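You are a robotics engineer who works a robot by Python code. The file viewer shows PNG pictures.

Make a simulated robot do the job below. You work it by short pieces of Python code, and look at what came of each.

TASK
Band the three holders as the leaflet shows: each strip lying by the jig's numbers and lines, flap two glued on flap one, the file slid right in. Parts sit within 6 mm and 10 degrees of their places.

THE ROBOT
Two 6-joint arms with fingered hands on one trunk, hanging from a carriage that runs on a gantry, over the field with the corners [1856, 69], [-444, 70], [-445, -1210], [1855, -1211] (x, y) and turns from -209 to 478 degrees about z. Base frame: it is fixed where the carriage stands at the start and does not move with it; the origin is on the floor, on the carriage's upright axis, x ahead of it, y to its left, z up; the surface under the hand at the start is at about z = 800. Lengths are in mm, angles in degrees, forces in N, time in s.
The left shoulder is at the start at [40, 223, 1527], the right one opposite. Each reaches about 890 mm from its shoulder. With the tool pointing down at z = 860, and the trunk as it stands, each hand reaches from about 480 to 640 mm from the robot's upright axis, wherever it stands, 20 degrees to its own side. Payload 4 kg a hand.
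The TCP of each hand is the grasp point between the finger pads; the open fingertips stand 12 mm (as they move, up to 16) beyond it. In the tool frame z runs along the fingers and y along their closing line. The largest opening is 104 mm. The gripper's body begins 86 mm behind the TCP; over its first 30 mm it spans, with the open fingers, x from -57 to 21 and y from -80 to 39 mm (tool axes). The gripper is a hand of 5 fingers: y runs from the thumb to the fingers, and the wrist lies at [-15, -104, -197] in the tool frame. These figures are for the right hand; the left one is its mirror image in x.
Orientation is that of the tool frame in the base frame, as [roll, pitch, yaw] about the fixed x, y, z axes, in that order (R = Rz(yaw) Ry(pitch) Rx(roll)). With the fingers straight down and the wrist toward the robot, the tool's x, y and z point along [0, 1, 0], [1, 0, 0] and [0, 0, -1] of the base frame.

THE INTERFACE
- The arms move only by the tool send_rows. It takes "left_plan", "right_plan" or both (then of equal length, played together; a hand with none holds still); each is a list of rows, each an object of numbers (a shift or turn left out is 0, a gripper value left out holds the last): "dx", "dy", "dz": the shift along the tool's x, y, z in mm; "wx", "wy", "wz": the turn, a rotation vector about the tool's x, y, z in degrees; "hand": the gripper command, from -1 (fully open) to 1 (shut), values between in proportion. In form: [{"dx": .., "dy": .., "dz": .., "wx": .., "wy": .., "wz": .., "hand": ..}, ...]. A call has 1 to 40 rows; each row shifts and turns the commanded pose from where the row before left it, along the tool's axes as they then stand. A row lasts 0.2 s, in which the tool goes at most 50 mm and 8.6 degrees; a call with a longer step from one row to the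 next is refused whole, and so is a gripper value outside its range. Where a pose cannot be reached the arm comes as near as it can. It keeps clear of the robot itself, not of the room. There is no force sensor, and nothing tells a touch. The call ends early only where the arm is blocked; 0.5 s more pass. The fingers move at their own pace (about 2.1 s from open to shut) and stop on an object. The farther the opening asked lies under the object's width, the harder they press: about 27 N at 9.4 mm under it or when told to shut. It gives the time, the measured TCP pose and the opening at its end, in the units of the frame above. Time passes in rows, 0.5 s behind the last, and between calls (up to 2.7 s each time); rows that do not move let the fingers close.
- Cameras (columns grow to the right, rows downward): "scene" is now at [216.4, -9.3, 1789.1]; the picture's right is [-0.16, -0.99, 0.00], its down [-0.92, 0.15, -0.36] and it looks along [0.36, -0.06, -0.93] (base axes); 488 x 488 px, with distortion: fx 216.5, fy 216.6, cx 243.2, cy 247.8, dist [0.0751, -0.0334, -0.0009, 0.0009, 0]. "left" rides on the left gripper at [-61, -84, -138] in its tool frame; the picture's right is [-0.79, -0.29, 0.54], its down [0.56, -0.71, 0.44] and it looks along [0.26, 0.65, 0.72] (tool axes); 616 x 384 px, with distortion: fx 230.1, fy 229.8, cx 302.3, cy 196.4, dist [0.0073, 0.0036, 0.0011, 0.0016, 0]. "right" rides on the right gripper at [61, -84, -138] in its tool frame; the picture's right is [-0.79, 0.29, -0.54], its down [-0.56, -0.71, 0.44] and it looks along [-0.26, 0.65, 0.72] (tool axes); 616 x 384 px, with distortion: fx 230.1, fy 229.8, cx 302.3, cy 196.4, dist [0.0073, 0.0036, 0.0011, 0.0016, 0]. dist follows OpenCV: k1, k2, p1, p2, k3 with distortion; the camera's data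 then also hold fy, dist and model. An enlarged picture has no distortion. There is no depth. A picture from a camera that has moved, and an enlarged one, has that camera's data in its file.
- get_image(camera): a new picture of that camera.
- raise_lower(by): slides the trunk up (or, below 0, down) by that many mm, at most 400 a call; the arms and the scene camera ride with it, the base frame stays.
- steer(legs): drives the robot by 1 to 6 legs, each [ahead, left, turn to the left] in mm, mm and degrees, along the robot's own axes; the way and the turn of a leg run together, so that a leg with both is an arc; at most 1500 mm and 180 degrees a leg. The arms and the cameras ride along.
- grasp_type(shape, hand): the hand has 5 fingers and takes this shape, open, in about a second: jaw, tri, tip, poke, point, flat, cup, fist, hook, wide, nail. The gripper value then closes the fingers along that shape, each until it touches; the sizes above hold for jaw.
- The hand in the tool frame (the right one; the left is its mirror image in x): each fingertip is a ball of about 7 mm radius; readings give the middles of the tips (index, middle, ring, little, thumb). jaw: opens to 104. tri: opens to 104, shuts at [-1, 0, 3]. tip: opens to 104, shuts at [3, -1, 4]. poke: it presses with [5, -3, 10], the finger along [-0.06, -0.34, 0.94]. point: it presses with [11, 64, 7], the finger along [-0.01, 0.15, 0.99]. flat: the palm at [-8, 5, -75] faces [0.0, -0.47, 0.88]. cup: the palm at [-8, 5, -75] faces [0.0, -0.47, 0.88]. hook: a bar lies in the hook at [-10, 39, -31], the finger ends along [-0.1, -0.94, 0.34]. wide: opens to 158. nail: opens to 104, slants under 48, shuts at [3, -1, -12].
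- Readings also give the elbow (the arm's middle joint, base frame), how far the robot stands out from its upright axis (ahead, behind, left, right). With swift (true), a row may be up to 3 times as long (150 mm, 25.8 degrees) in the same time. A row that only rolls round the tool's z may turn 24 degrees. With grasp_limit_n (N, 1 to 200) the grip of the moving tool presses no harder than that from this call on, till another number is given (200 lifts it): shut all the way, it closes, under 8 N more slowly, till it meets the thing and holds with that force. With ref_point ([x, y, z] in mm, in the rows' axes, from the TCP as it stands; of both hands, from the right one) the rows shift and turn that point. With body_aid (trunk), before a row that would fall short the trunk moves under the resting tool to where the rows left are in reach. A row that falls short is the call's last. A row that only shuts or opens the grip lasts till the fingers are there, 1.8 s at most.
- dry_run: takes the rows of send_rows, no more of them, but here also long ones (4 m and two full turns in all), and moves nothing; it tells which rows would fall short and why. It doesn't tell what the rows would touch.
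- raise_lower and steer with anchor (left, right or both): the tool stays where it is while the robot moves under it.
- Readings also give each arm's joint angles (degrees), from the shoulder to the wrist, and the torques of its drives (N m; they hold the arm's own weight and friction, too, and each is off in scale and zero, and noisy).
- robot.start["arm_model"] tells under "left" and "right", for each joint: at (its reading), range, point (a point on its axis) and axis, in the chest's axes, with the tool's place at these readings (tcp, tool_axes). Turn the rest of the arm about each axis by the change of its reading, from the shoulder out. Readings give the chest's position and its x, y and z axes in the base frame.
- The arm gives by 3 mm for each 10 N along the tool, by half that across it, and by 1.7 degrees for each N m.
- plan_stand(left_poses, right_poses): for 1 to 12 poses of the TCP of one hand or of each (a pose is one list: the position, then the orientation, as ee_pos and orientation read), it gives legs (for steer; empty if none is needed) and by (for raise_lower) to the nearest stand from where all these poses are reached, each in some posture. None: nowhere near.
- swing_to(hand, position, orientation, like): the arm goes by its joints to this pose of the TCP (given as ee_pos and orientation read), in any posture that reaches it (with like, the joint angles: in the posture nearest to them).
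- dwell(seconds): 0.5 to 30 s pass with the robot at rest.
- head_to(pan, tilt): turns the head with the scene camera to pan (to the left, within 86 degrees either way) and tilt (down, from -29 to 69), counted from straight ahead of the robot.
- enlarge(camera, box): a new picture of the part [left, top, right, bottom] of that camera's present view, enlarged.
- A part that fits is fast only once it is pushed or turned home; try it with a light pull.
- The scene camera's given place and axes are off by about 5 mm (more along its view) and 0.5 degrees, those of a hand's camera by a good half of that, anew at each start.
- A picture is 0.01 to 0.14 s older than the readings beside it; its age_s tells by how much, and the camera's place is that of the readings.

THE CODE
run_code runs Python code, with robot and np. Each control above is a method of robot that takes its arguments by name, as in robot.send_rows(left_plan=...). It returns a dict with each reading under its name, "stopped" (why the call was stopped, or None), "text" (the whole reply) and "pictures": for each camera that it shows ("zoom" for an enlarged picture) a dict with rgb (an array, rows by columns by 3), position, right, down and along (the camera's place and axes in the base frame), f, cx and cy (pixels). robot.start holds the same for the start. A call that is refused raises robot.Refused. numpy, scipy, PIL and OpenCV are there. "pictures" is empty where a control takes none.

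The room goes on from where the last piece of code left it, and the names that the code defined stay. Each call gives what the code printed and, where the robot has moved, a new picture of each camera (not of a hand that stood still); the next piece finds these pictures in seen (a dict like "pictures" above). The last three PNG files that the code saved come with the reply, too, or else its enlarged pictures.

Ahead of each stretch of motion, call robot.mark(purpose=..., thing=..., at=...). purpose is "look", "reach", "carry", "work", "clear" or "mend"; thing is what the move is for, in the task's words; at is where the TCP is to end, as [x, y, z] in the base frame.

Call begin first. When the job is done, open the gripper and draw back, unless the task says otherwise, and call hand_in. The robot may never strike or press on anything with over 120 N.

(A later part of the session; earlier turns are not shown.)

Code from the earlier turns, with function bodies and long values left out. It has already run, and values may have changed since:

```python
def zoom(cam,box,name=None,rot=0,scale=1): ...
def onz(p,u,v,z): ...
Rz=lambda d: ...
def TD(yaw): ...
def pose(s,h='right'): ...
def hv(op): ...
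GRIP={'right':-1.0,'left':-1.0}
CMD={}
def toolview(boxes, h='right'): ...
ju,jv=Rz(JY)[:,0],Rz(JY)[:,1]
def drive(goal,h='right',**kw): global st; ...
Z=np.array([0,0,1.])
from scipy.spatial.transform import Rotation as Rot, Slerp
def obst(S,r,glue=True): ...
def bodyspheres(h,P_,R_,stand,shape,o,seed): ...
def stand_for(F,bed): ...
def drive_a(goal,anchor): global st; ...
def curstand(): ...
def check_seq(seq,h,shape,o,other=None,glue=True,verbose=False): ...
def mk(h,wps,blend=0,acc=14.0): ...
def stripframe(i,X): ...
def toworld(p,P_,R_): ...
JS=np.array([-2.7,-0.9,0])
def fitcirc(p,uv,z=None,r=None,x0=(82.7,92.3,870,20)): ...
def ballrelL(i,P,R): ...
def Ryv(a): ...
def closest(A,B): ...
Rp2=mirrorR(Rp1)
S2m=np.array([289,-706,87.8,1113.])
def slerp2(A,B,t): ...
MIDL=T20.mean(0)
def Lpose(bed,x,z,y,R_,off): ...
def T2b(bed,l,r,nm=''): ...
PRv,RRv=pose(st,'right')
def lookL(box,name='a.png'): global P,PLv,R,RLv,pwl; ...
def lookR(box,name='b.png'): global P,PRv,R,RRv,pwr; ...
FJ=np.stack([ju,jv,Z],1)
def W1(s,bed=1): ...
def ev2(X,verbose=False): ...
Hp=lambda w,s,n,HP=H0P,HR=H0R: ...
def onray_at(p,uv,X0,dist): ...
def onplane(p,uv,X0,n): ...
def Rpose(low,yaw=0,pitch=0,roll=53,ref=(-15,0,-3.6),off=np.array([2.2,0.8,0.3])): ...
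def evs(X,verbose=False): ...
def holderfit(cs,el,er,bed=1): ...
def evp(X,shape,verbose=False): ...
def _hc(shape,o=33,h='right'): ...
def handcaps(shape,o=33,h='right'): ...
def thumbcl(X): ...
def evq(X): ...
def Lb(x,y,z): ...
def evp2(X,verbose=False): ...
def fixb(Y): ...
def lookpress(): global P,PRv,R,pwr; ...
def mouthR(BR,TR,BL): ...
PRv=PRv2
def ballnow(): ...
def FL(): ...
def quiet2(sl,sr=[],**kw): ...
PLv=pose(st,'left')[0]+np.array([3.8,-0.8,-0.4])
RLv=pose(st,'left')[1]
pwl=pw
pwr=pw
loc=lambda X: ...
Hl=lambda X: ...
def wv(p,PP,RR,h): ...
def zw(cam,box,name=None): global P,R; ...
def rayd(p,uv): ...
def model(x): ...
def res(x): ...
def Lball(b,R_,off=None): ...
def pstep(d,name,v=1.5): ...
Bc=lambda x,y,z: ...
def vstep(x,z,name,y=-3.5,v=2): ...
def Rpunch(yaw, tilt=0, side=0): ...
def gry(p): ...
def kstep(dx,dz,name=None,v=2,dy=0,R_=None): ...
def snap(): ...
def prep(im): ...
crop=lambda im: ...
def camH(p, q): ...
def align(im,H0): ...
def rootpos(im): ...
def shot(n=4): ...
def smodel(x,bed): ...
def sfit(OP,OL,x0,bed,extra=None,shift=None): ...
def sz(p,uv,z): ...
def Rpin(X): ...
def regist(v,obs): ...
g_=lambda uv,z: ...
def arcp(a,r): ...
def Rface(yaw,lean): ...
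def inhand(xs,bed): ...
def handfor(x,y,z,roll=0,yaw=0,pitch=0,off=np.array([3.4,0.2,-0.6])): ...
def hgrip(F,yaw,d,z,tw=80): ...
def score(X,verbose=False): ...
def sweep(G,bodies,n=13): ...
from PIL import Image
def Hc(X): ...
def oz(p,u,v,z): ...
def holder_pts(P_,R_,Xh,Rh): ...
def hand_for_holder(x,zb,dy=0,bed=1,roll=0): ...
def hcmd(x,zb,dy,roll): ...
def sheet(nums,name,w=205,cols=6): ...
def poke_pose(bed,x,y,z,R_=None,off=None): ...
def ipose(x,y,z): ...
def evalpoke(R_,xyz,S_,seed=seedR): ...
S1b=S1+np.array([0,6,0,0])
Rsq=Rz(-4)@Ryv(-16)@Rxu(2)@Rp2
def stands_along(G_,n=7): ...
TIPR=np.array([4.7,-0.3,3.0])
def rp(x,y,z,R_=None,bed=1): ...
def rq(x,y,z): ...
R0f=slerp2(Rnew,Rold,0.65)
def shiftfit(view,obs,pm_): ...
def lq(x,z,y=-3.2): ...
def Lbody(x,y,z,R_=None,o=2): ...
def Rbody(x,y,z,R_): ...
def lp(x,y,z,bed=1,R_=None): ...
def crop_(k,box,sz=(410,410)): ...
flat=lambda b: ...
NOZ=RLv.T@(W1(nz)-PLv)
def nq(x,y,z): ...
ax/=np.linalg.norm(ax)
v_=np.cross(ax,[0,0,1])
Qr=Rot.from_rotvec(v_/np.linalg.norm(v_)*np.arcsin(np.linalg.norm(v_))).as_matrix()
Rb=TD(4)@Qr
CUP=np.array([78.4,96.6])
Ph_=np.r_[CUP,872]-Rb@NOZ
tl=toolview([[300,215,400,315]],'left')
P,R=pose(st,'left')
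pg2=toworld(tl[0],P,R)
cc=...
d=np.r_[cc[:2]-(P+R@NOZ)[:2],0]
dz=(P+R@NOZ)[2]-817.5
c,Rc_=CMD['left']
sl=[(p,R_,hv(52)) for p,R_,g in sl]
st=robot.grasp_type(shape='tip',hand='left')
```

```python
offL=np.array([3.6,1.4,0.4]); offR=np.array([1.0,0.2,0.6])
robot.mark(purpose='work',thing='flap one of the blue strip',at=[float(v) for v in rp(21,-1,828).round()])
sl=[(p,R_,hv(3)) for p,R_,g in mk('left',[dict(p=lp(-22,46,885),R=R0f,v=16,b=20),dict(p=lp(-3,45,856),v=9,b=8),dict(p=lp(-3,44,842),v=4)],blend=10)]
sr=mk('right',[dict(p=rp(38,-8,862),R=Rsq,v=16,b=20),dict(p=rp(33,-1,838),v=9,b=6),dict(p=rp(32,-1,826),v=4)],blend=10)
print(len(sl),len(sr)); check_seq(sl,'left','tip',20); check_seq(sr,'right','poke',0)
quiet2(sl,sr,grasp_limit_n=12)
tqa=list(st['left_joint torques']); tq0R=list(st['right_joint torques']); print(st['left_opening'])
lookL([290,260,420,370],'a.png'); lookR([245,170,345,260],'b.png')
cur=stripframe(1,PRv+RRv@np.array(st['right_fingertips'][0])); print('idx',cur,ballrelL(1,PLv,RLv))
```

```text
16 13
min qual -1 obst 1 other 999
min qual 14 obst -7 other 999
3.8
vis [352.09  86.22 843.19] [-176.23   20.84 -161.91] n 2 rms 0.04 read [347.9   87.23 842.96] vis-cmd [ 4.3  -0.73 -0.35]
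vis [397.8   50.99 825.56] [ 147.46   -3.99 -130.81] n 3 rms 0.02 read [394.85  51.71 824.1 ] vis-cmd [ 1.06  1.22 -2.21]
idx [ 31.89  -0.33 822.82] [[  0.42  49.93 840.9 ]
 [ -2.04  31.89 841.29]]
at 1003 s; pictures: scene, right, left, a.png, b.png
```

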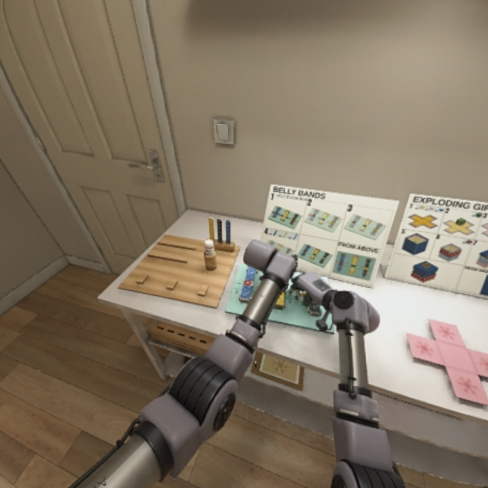

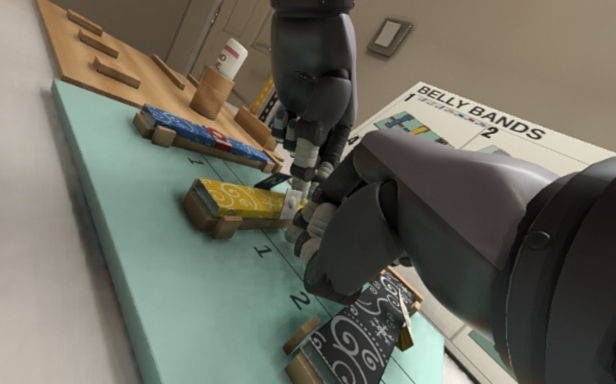

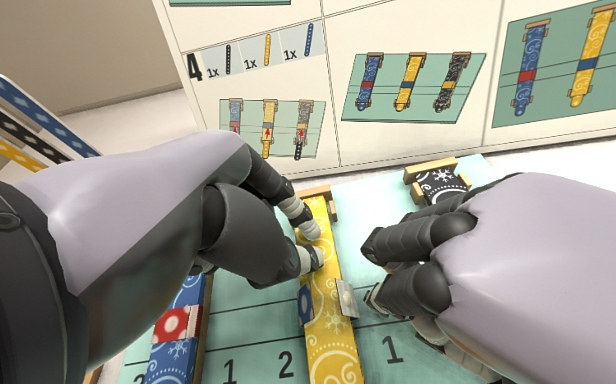

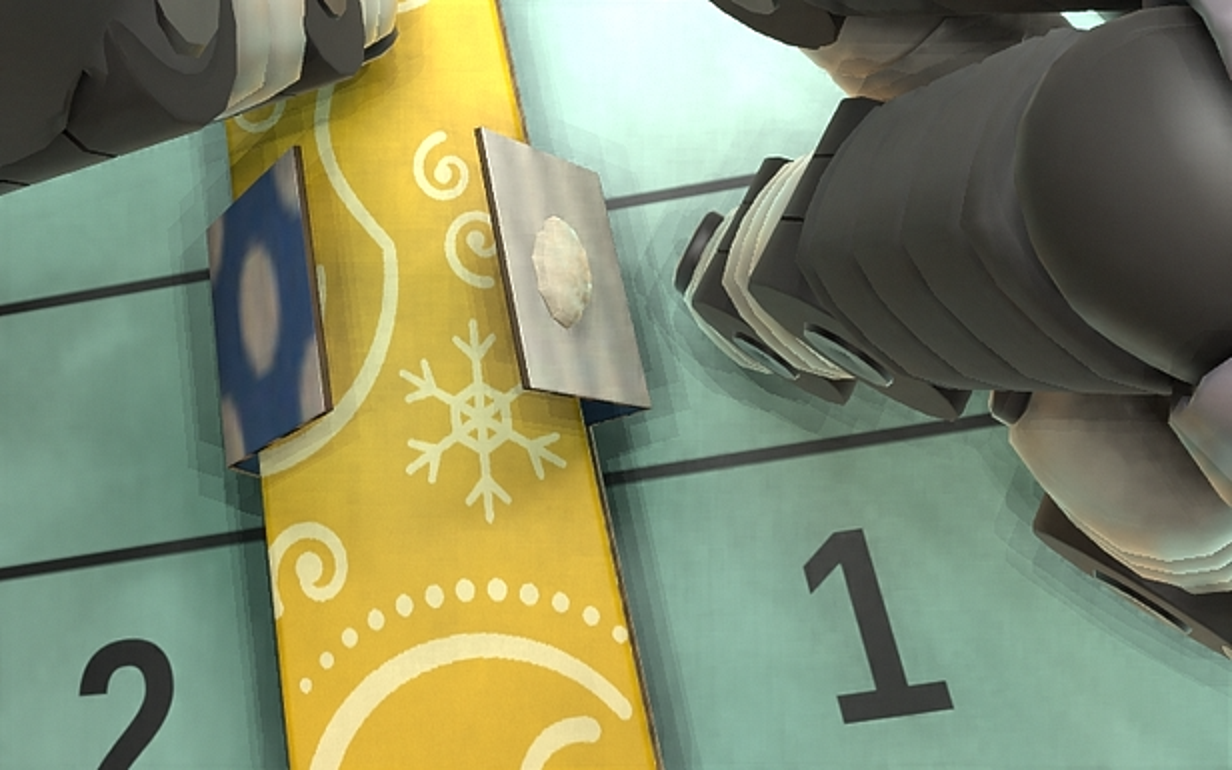

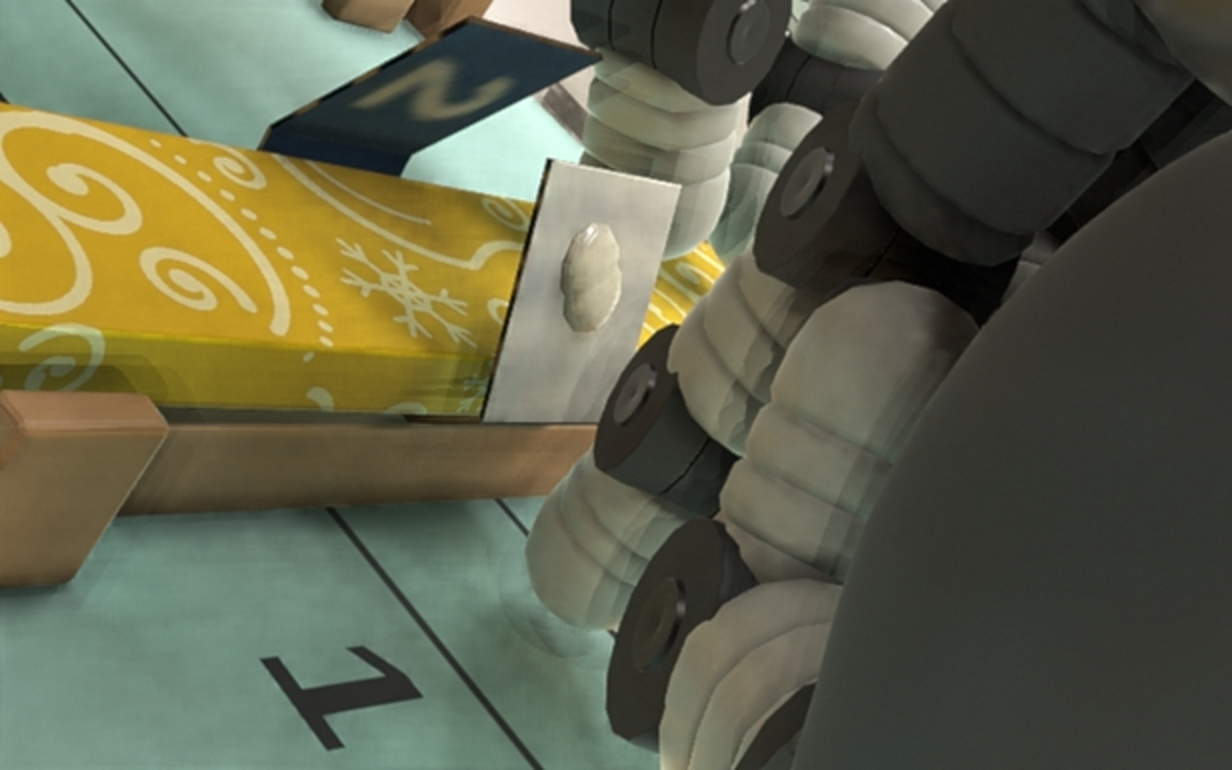

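```python
T2b(1,(649,408),(481,420),'Bf')
offR=np.array([1.2,0.6,-0.3])
c=CMD['left'][0]
sl=[(p,R_,hv(2)) for p,R_,g in mk('left',[dict(p=c-Z*5.2-ju*0.7,v=2)])]
sr=[(CMD['right'][0],Rsq,1.0)]*2+mk('right',[dict(p=rp(28,-0.3,826.3),v=2.5),dict(p=rp(25,-0.3,827.8),v=1.8),dict(p=rp(22.5,-0.3,828.8),v=1.6),dict(p=rp(19.9,-0.3,829),v=1.3)],blend=1)
quiet2(sl,sr,grasp_limit_n=6)
print(FL(),np.array(st['right_joint torques'])-tq0R)
lookL([290,260,420,370],'a.png'); lookR([245,170,345,260],'b.png')
cur=stripframe(1,PRv+RRv@np.array(st['right_fingertips'][0])); print('idx',cur)
```

```text
Bf [ 19.5  -9.5 828.1] [0.04, 0.04]
[-0.8  1.8 -6.1] [ 0.42 -1.46  0.3  -0.46  0.12 -0.04  0.05]
vis [352.21  86.77 840.97] [-176.33   21.02 -161.84] n 2 rms 0.07 read [347.55  88.72 840.97] vis-cmd [ 5.12 -0.13  2.63]
vis [386.36  49.34 830.03] [ 147.44   -3.95 -130.83] n 3 rms 0.01 read [383.89  49.67 829.47] vis-cmd [ 1.93  0.43 -1.63]
idx [ 21.14  -1.13 827.28]
at 1008 s; pictures: scene, right, left, a.png, b.png
```

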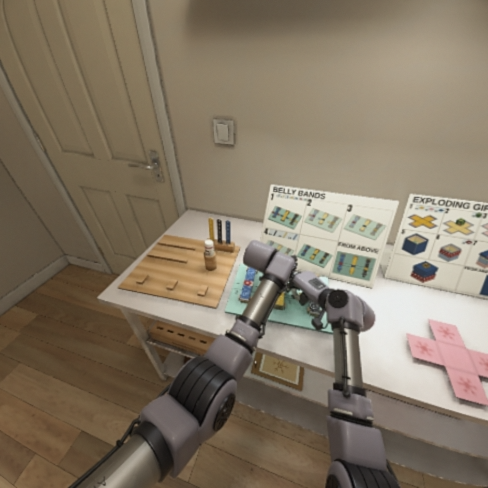

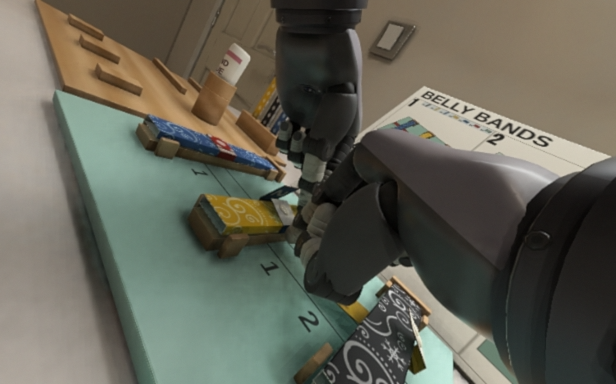

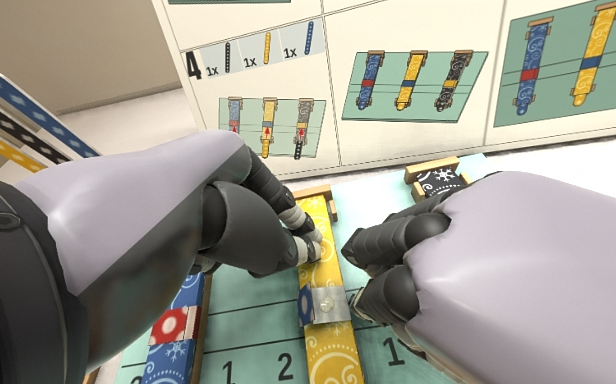

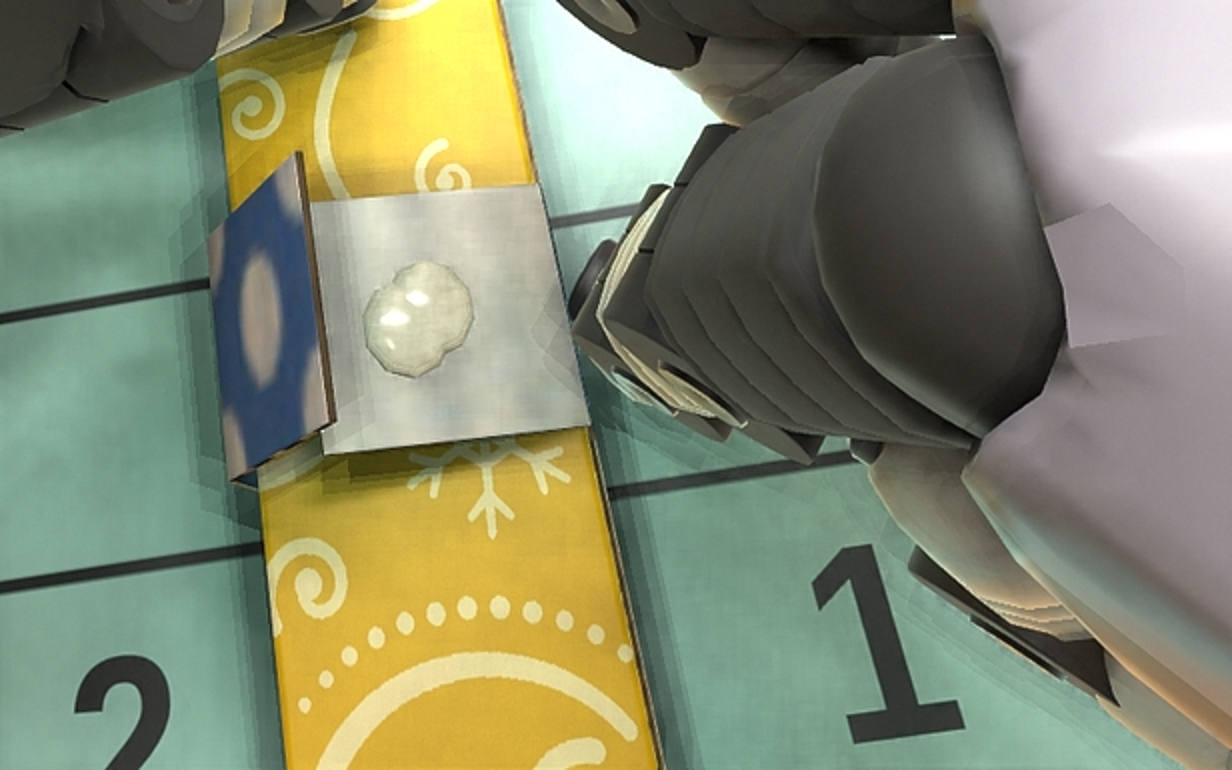

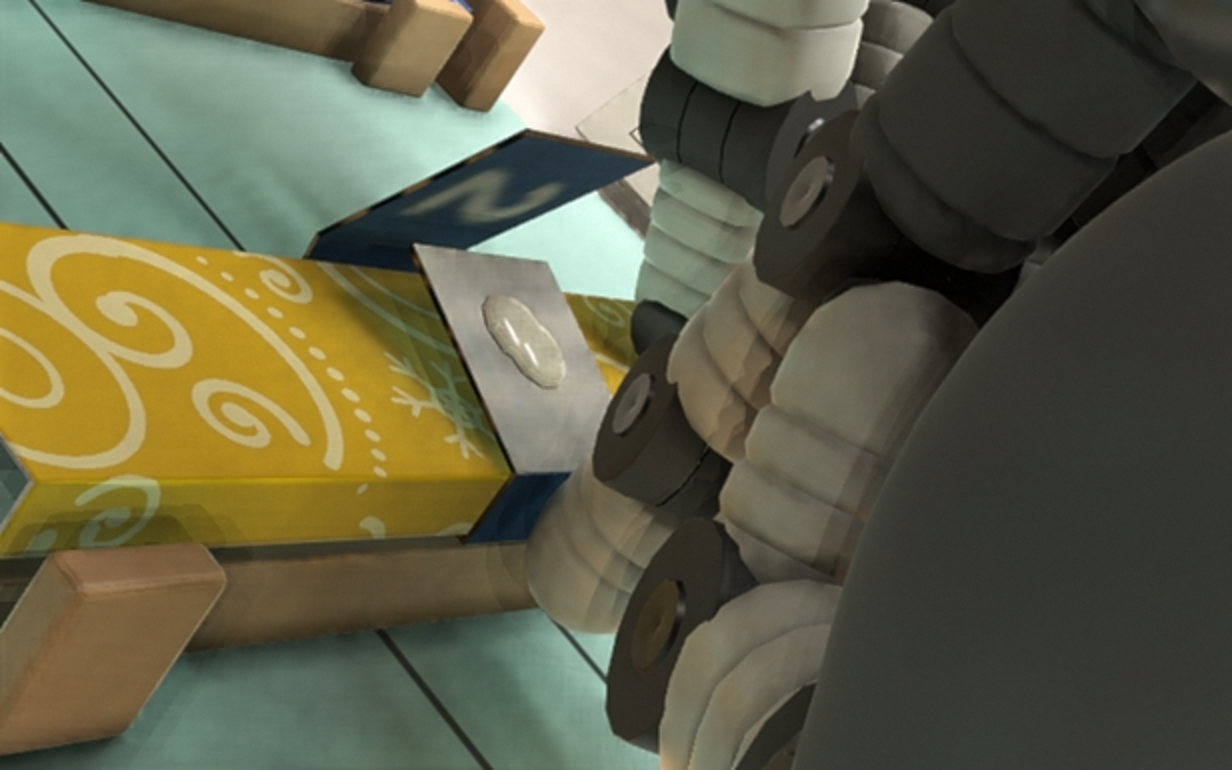

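```python
offL=np.array([3.7,1.0,0.5])
robot.mark(purpose='work',thing='flap two of the blue strip',at=[float(v) for v in lp(0,0,838).round()])
sl=[(p,R_,hv(2)) for p,R_,g in mk('left',[dict(p=lp(-5,44,847),v=5,b=4),dict(p=lp(-33,36,847),v=12,b=12),dict(p=lp(-33,0,843.5),v=10,b=8),dict(p=lp(-19,0,843.5),v=4),dict(p=lp(-4,0,843.4),v=2.8),dict(p=lp(-0.8,0,842.8),v=2),dict(p=lp(-0.5,0.3,839.5),v=1.5),dict(p=lp(-0.5,0.6,836),v=1.5)],blend=2)]
sr=mk('right',[dict(p=CMD['right'][0]-ju*0.6,v=1)])
quiet2(sl,sr,grasp_limit_n=6)
print(FL(),np.array(st['left_ee_pos'])-CMD['left'][0],st['clock'])
lookL([280,200,380,290],'a.png'); print(ballrelL(1,PLv,RLv)); z_=zoom('right',[250,180,330,255],'b.png',scale=2)
```

```text
[  1.6   5.2 -13. ] [2.61 0.01 5.57] 1013.4
vis [359.72  45.01 841.76] [-176.39   20.86 -161.97] n 3 rms 0.05 read [354.74  45.   841.04] vis-cmd [5.43 0.62 4.33]
[[  3.69   2.39 841.37]
 [ -2.69  -5.1  838.13]]
at 1015 s; pictures: scene, left, a.png, b.png
```

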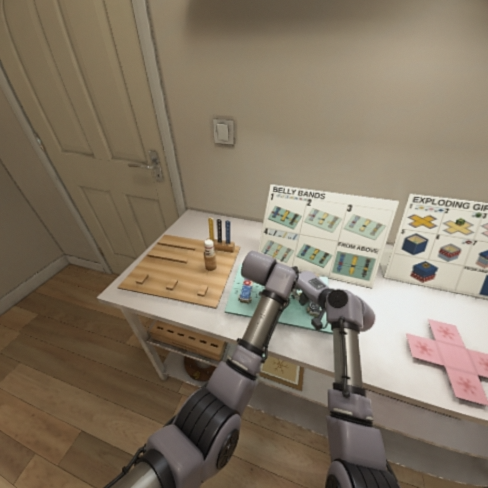

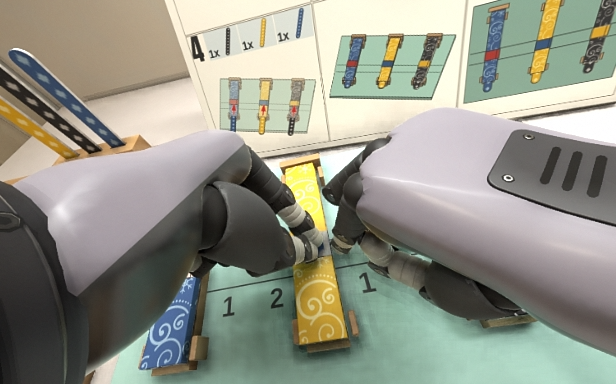

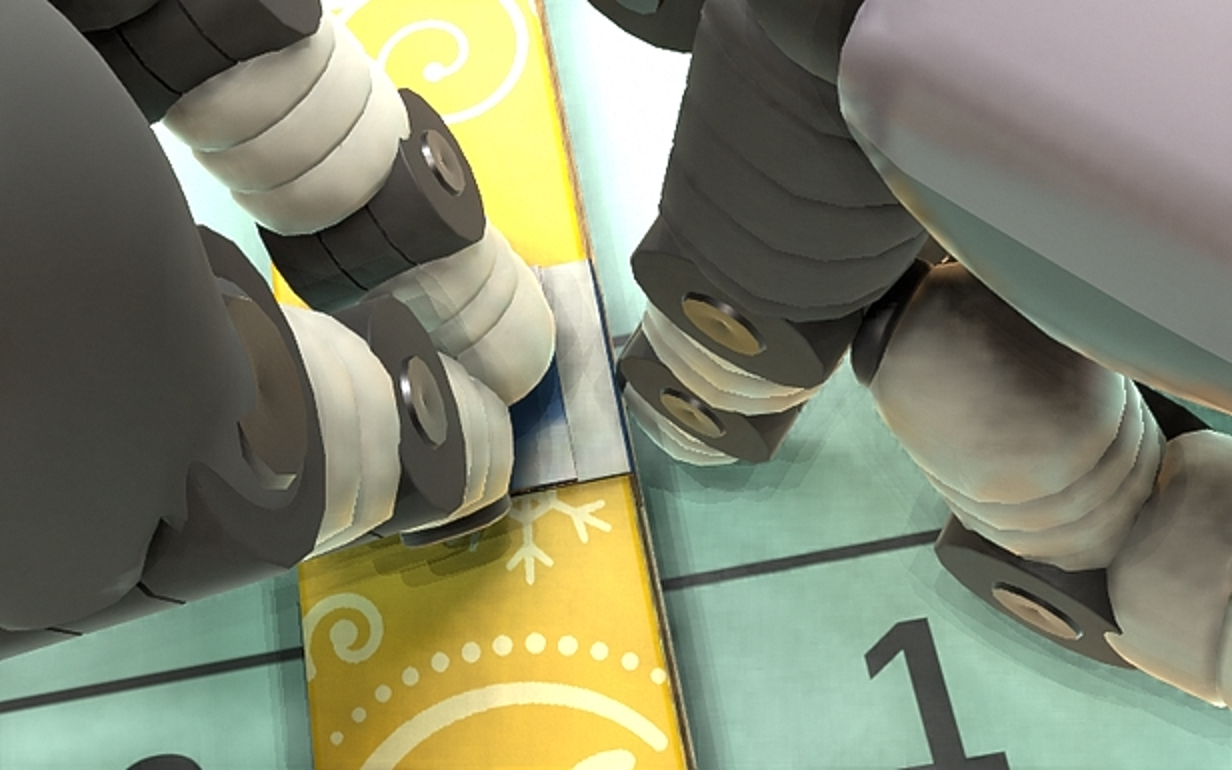

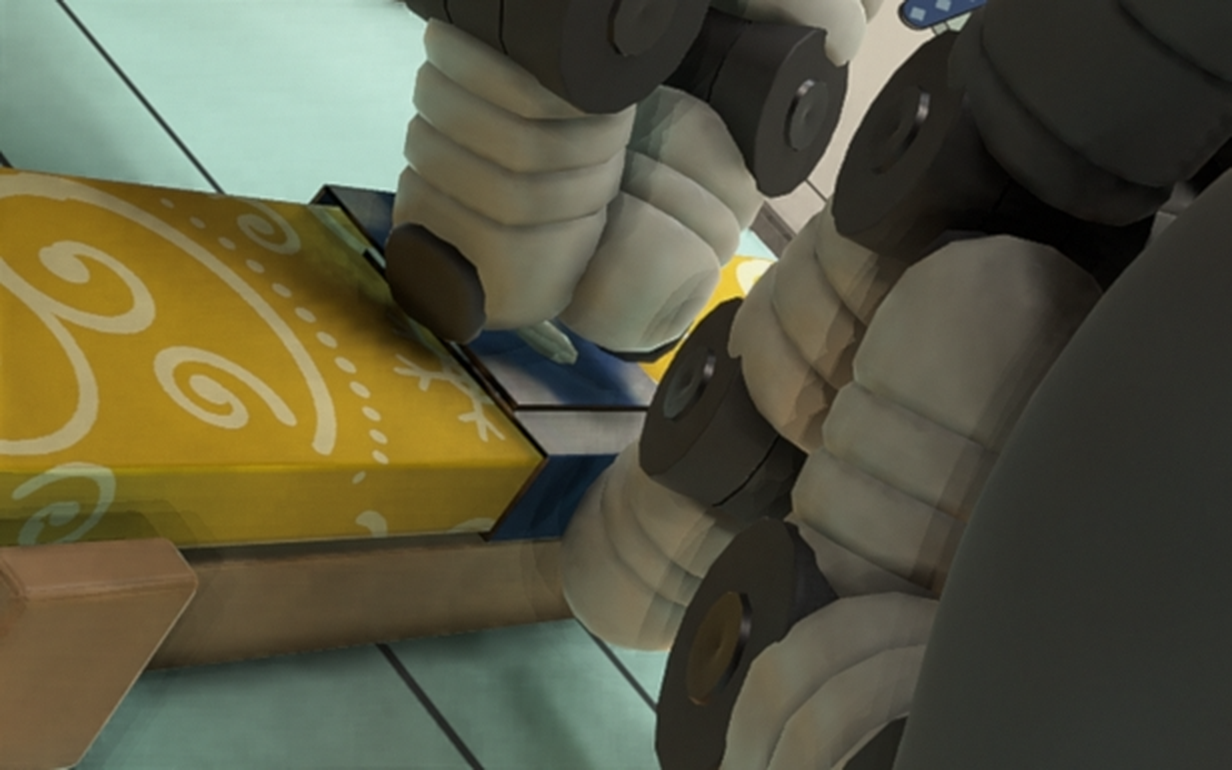

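```python
c=CMD['left'][0]
quiet2([(c,R0f,hv(2))]*20,[],grasp_limit_n=6)
print(FL(),st['clock'])
z_=zoom('right',[266,200,316,240],'b.png',scale=2)
```

```text
[  2.1   3.7 -12.4] 1020.9
at 1021 s; pictures: scene, b.png
```

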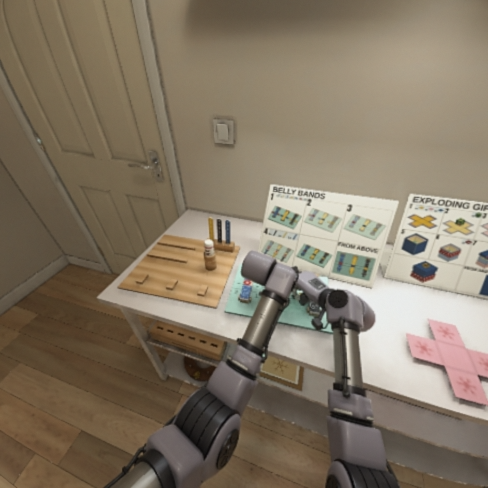

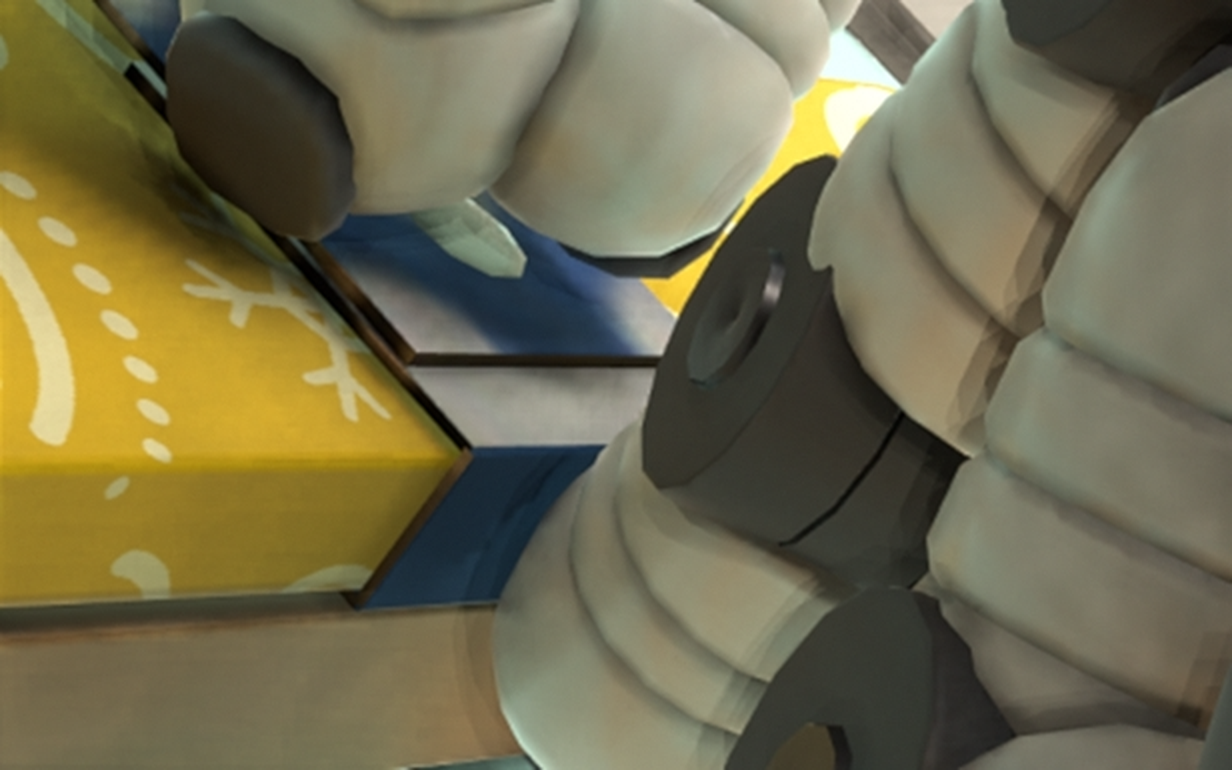

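```python
c=CMD['left'][0]
quiet2([(p,R_,hv(2)) for p,R_,g in mk('left',[dict(p=c+Z*5.5,v=2.5),dict(p=c+Z*11-ju*1.5+jv*1.5,v=2.5)])],[],grasp_limit_n=6)
print(FL(),st['clock'])
z_=zoom('left',[280,200,380,290],'a.png',scale=2); z_=zoom('right',[250,180,330,255],'b.png',scale=2)
```

```text
[ 0.7  0.8 -2.4] 1025.2
at 1026 s; pictures: scene, left, a.png, b.png
```

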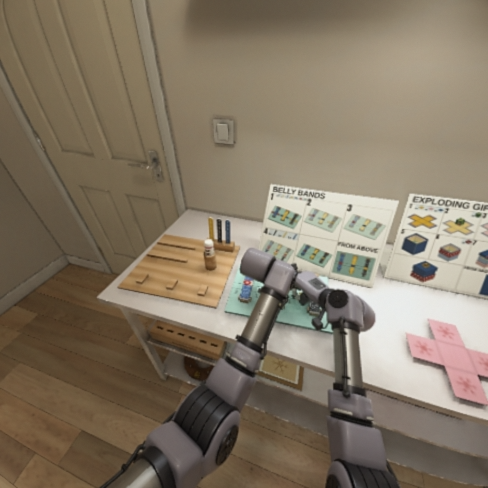

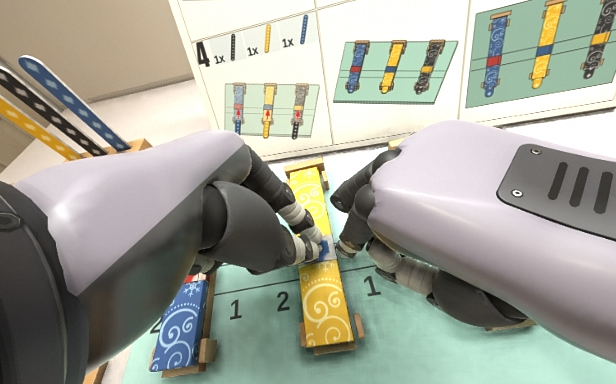

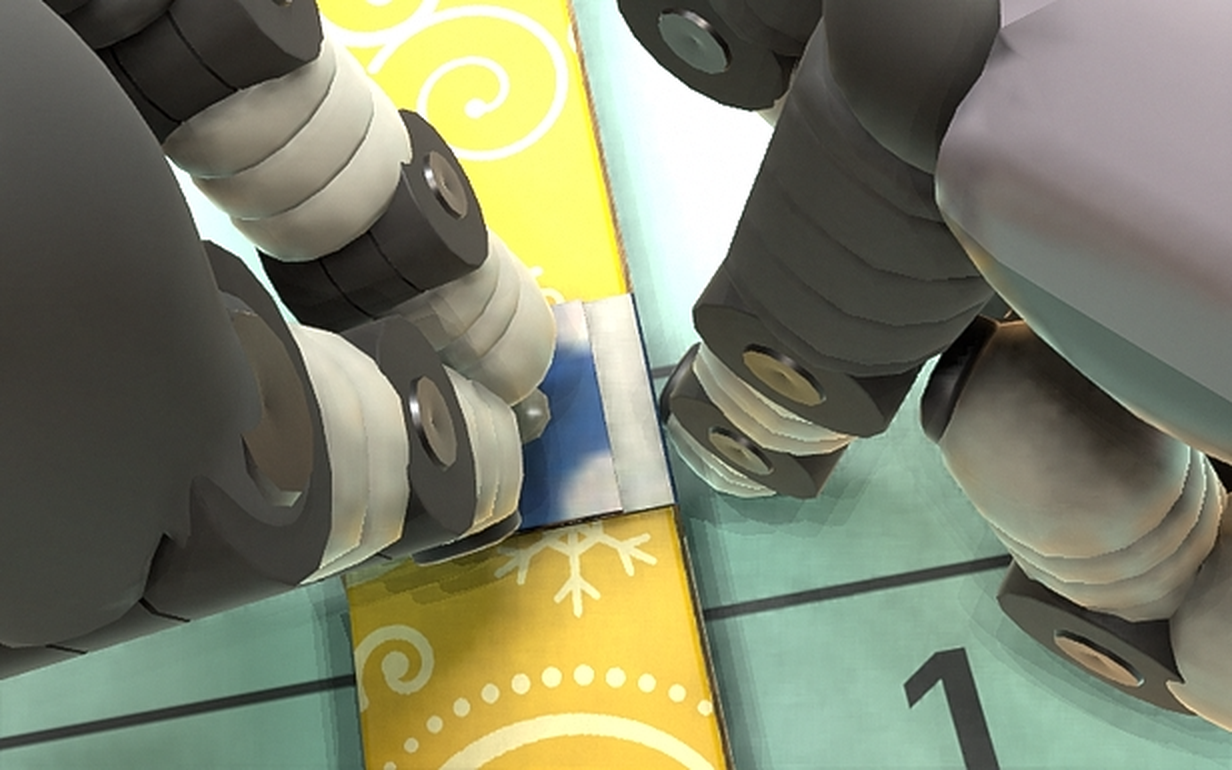

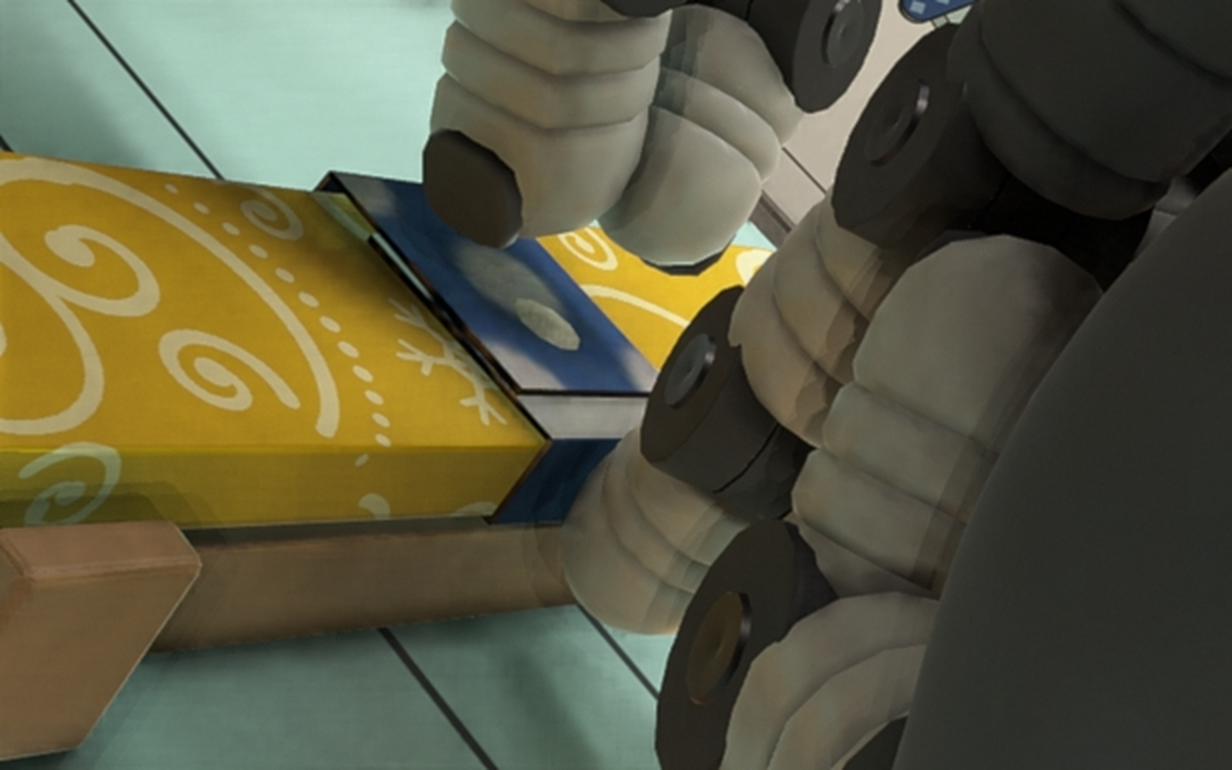

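```python
S2b=stand_for(S2m,2)+np.array([0,7,0,0]); print(S2b)
def evL(x,y,z,R_,o=29,S_=S2b,bed=2): return bodyspheres('left',W1([x,y,z],bed)+JS-R_@MIDL,R_,S_,'tip',o,st['left_joint angles'])
def evR(x,y,z,R_,S_=S2b,bed=2): return bodyspheres('right',W1([x,y,z],bed)+JS-R_@TIPR,R_,S_,'poke',0,st['right_joint angles'])
def obs_(b,tip,ex=18):
    d=obst(b[0][None]-JS,b[1])[0]; d[np.linalg.norm(b[0]-tip,axis=1)<ex]=99; return round(d.min())
for nm,R_ in [('Rsq',Rsq),('Rp2',Rp2),('mid',slerp2(Rsq,Rp2,0.5))]:
    b=evR(0,-73,826,R_); a=evL(-35.2,2,821,Rz(16)@R0f); a2=evL(-41,-1.3,821,R0f)
    print(nm,round(b[3]),b[2].round(),obs_(b,W1([0,-73,826],2)+JS),'L',round(a[3]),a[2].round(),closest(a,b)[0],closest(a2,b)[0])
b=evR(20,-1,828,Rsq); a=evL(-40,-1.3,826,Ryv(12)@R0f); print(round(b[3]),round(a[3]),closest(a,b)[0],obs_(evL(-35.2,2,821,Rz(16)@R0f),W1([-35.2,2,821],2)+JS,40))
print(FJ.T@Ryv(12)@FJ@np.array([0,0,1.]))
```

```text
[ 508.01 -678.16   87.8  1113.  ]
Rsq -10 [ 35. -21.   0.  82.  31. -68. -43.] 9 L 3 [ 48. -18.   0.  62. -24. -74.  51.] 27.9 42.6
Rp2 5 [ 35. -14.   0.  77.  55. -64. -43.] 8 L 3 [ 48. -18.   0.  62. -24. -74.  51.] 34.9 42.5
mid -2 [ 35. -17.   0.  80.  43. -66. -43.] 9 L 3 [ 48. -18.   0.  62. -24. -74.  51.] 34.0 42.5
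11 6 45.9 6
[ 0.21 -0.    0.98]
at 1026 s; pictures: none, as the robot has not moved
```

```python
R16=Rz(16)@R0f
c=CMD['left'][0]; cr=CMD['right'][0]
robot.mark(purpose='clear',thing='banded yellow holder',at=[float(v) for v in Lpose(1,-38,866,2,R16,offL).round()])
sl=[(p,R_,hv(29)) for p,R_,g in mk('left',[dict(p=c+Z*10-ju*6,v=6,b=6),dict(p=Lpose(1,-38,866,2,R16,offL),R=R16,v=9,w=4)],blend=6)]
sl=[(p,R_,hv(2) if i<2 else g) for i,(p,R_,g) in enumerate(sl)]
sr=mk('right',[dict(p=cr+ju*8,v=3,b=4),dict(p=rp(30,-25,856,slerp2(Rsq,Rp2,0.4)),R=slerp2(Rsq,Rp2,0.4),v=14,b=14),dict(p=rp(12,-78,866,Rp2),R=Rp2,v=16)],blend=6)
check_seq(sl,'left','tip',29); check_seq(sr,'right','poke',0)
Al=bodyspheres('left',*sl[-1][:2],curstand(),'tip',29,st['left_joint angles']); Ar=bodyspheres('right',*sr[-1][:2],curstand(),'poke',0,st['right_joint angles'])
print(closest(Al,Ar),sweep(S2b[:3],[Al,Ar]))
quiet2(sl,sr,grasp_limit_n=12)
z_=zoom('left',[310,190,420,290],'c.png',scale=1.5)
robot.mark(purpose='reach',thing='flap two of the yellow strip',at=[float(v) for v in (W1([-35,2,822],2)+JS).round()])
drive(S2b[:3])
lookL([280,180,440,300],'a.png'); lookR([230,160,370,280],'b.png')
print(curstand(),ballrelL(2,PLv,RLv),stripframe(2,PRv+RRv@np.array(st['right_fingertips'][0])),st['clock'])
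```

```text
min qual 5 obst 11 other 999
min qual 7 obst -8 other 999
(np.float64(50.4), array([ 76., -32., 893.]), np.float64(13.0), array([123., -78., 866.]), np.float64(8.0)) [[24 17 11  7  5  6 10 12 16 22 26 26 24]
 [28 28 29 32 36 40 35 31 29 28 28 28 28]]
base [ 502.8 -676.7   88.1] None
vis [426.93  52.71 865.92] [-176.43   20.58 -145.85] n 3 rms 0.05 read [422.94  52.73 865.83] vis-cmd [ 2.93  1.31 -0.48]
vis [493.01 -15.81 866.57] [ 136.59  -16.03 -124.94] n 2 rms 0.01 read [490.6  -15.87 867.23] vis-cmd [ 1.31  0.69 -0.13]
[ 505.7 -676.9   88.1 1112.8] [[-46.41  23.46 863.54]
 [-32.15 -18.4  864.45]] [  9.9  -75.88 865.65] 1030.3
at 1030 s; pictures: scene, right, left, c.png, a.png, b.png
```

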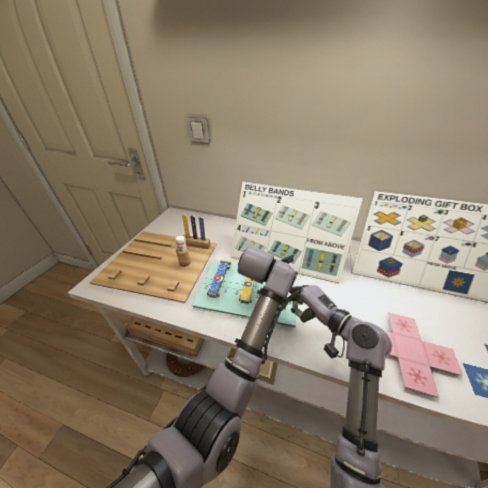

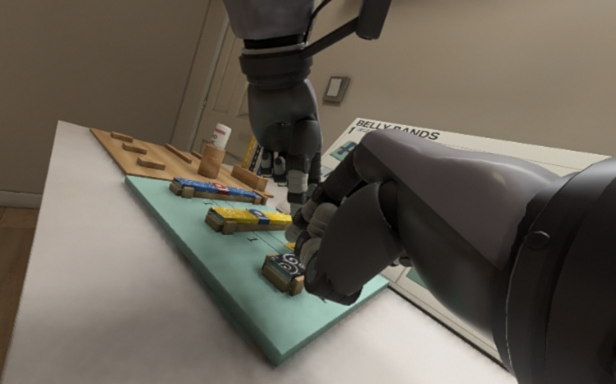

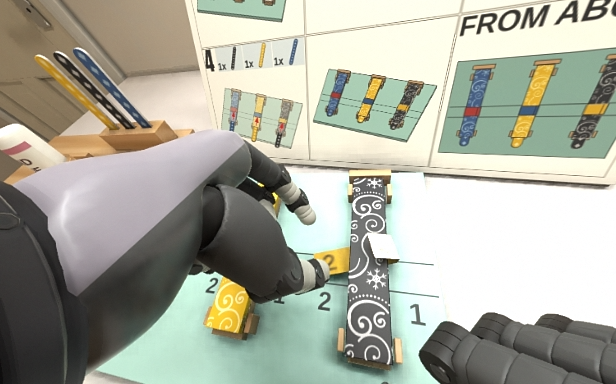

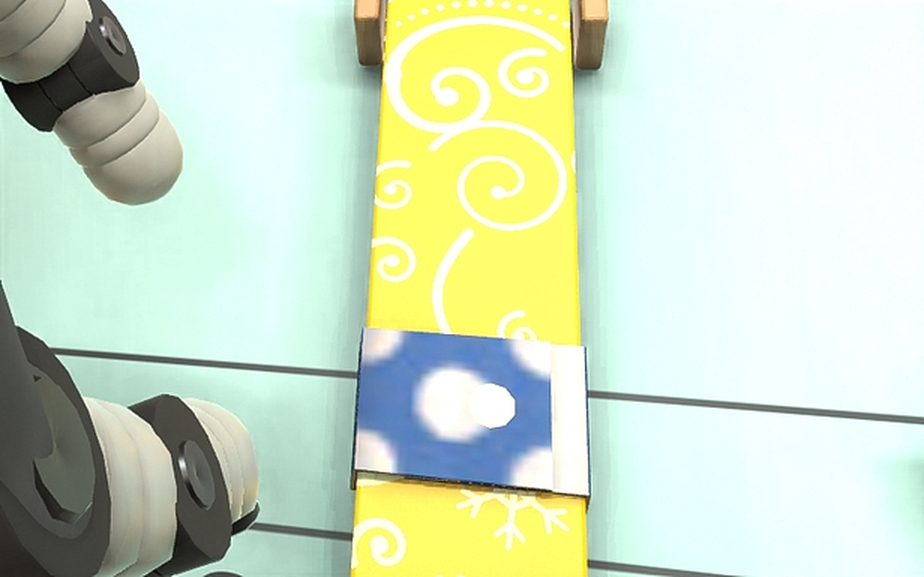

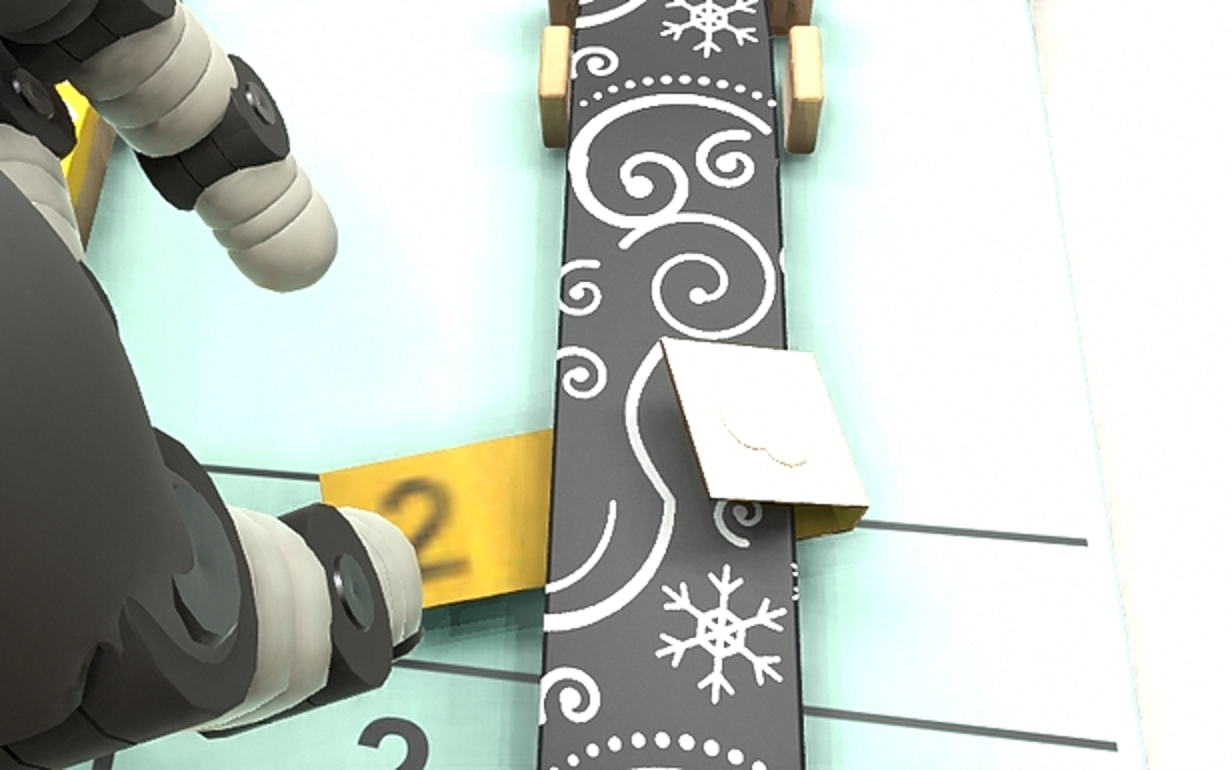

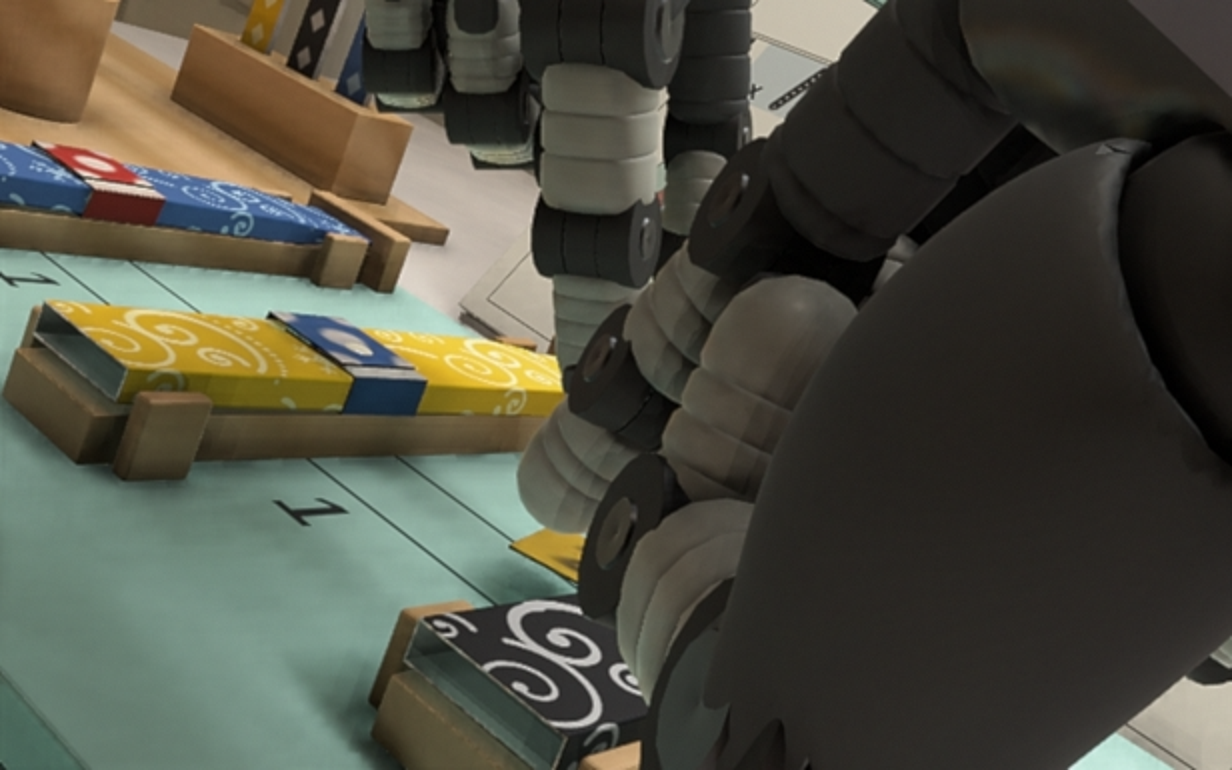

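```python
x2,p2=sfit([(pwl,uv,k) for uv,k in [((320,475),'Er'),((855,528),'Af'),((868,507),'Bf'),((710,498),'Tf'),((662,338),'Tr'),((812,352),'Br')]]+[(pwr,(510,545),'Ef')],[(pwl,(425,609),'B1f','Ef'),(pwl,(546,586),'A1f','B1f')],[3,13,822.4,16,0,0,73,70,0,0],2,extra=flat(2),shift=pwr)
print([stripframe(2,onz(pwl,u/2,v/2,829.8)).round(1) for u,v in [(556,400),(537,768),(785,300),(804,768)]],stripframe(2,onz(pwr,424/2,617/2,830.3)).round(1),stripframe(2,onz(pwr,567/2,738/2,830.3)).round(1))
offL=PLv-CMD['left'][0]; offR=PRv-CMD['right'][0]
yw=x2[3]; ctr=np.array(x2[:2]); dirx=np.array([np.cos(np.radians(yw)),np.sin(np.radians(yw))]); diry=np.array([-dirx[1],dirx[0]])
pp=ctr-40*dirx-0.7*diry; R16=Rz(yw)@R0f; print(pp)
Pd=Lpose(2,pp[0],820,pp[1],R16,offL); Pd[2]=821.4
sl=[(p,R_,hv(29)) for p,R_,g in mk('left',[dict(p=Pd+Z*16,R=R16,v=11,b=6),dict(p=Pd+Z*4.5,v=5)],blend=6)]
sr=mk('right',[dict(p=rp(0,-76,842,Rp2,2),R=Rp2,v=11,b=6),dict(p=rp(0,-74.5,826.5,Rp2,2),v=5)],blend=6)
check_seq(sl,'left','tip',29); check_seq(sr,'right','poke',0)
quiet2(sl,sr,grasp_limit_n=12)
lookL([266,190,410,300],'a.png'); lookR([240,170,340,270],'b.png')
print(ballrelL(2,PLv,RLv),stripframe(2,PRv+RRv@np.array(st['right_fingertips'][0])),st['clock'])
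```

```text
[  4.   13.1 822.4  16.8   0.    0.   82.6  63.2   5.4  -4.3   0.2   0.4   0.6] rms 0.14
{'Af': [21.9, 7.5, 822.4], 'Ar': [15.8, 27.6, 822.4], 'Bf': [22.9, 7.8, 831.1], 'Br': [16.9, 27.9, 831.1], 'Tf': [3.9, 2.1, 844.6], 'Tr': [-2.1, 22.2, 844.6], 'A1f': [-7.8, -1.5, 822.4], 'A1r': [-13.9, 18.6, 822.4], 'B1f': [-16.2, -4.0, 823.2], 'B1r': [-22.3, 16.1, 823.2], 'Ef': [-41.4, -11.6, 823.7], 'Er': [-47.4, 8.5, 823.8]}
[array([-15.6,  19.3, 829.8]), array([-15.5, -27.3, 829.8]), array([ 14.1,  36.1, 829.8]), array([ 14.3, -23.5, 829.8])] [-14.8 -61.5 830.3] [ 14.9 -62.2 830.3]
[-34.1    0.85]
min qual 1 obst -1 other 999
min qual 5 obst 2 other 999
no vis
vis [481.47 -14.24 826.61] [ 136.54  -15.99 -124.94] n 1 rms 0.00 read [479.76 -16.05 826.84] vis-cmd [ 0.15  1.9  -1.04]
[[-42.26  21.2  823.35]
 [-27.58 -20.52 824.2 ]] [ -1.44 -73.23 825.68] 1031.9
at 1032 s; pictures: scene, right, left, a.png, b.png
```

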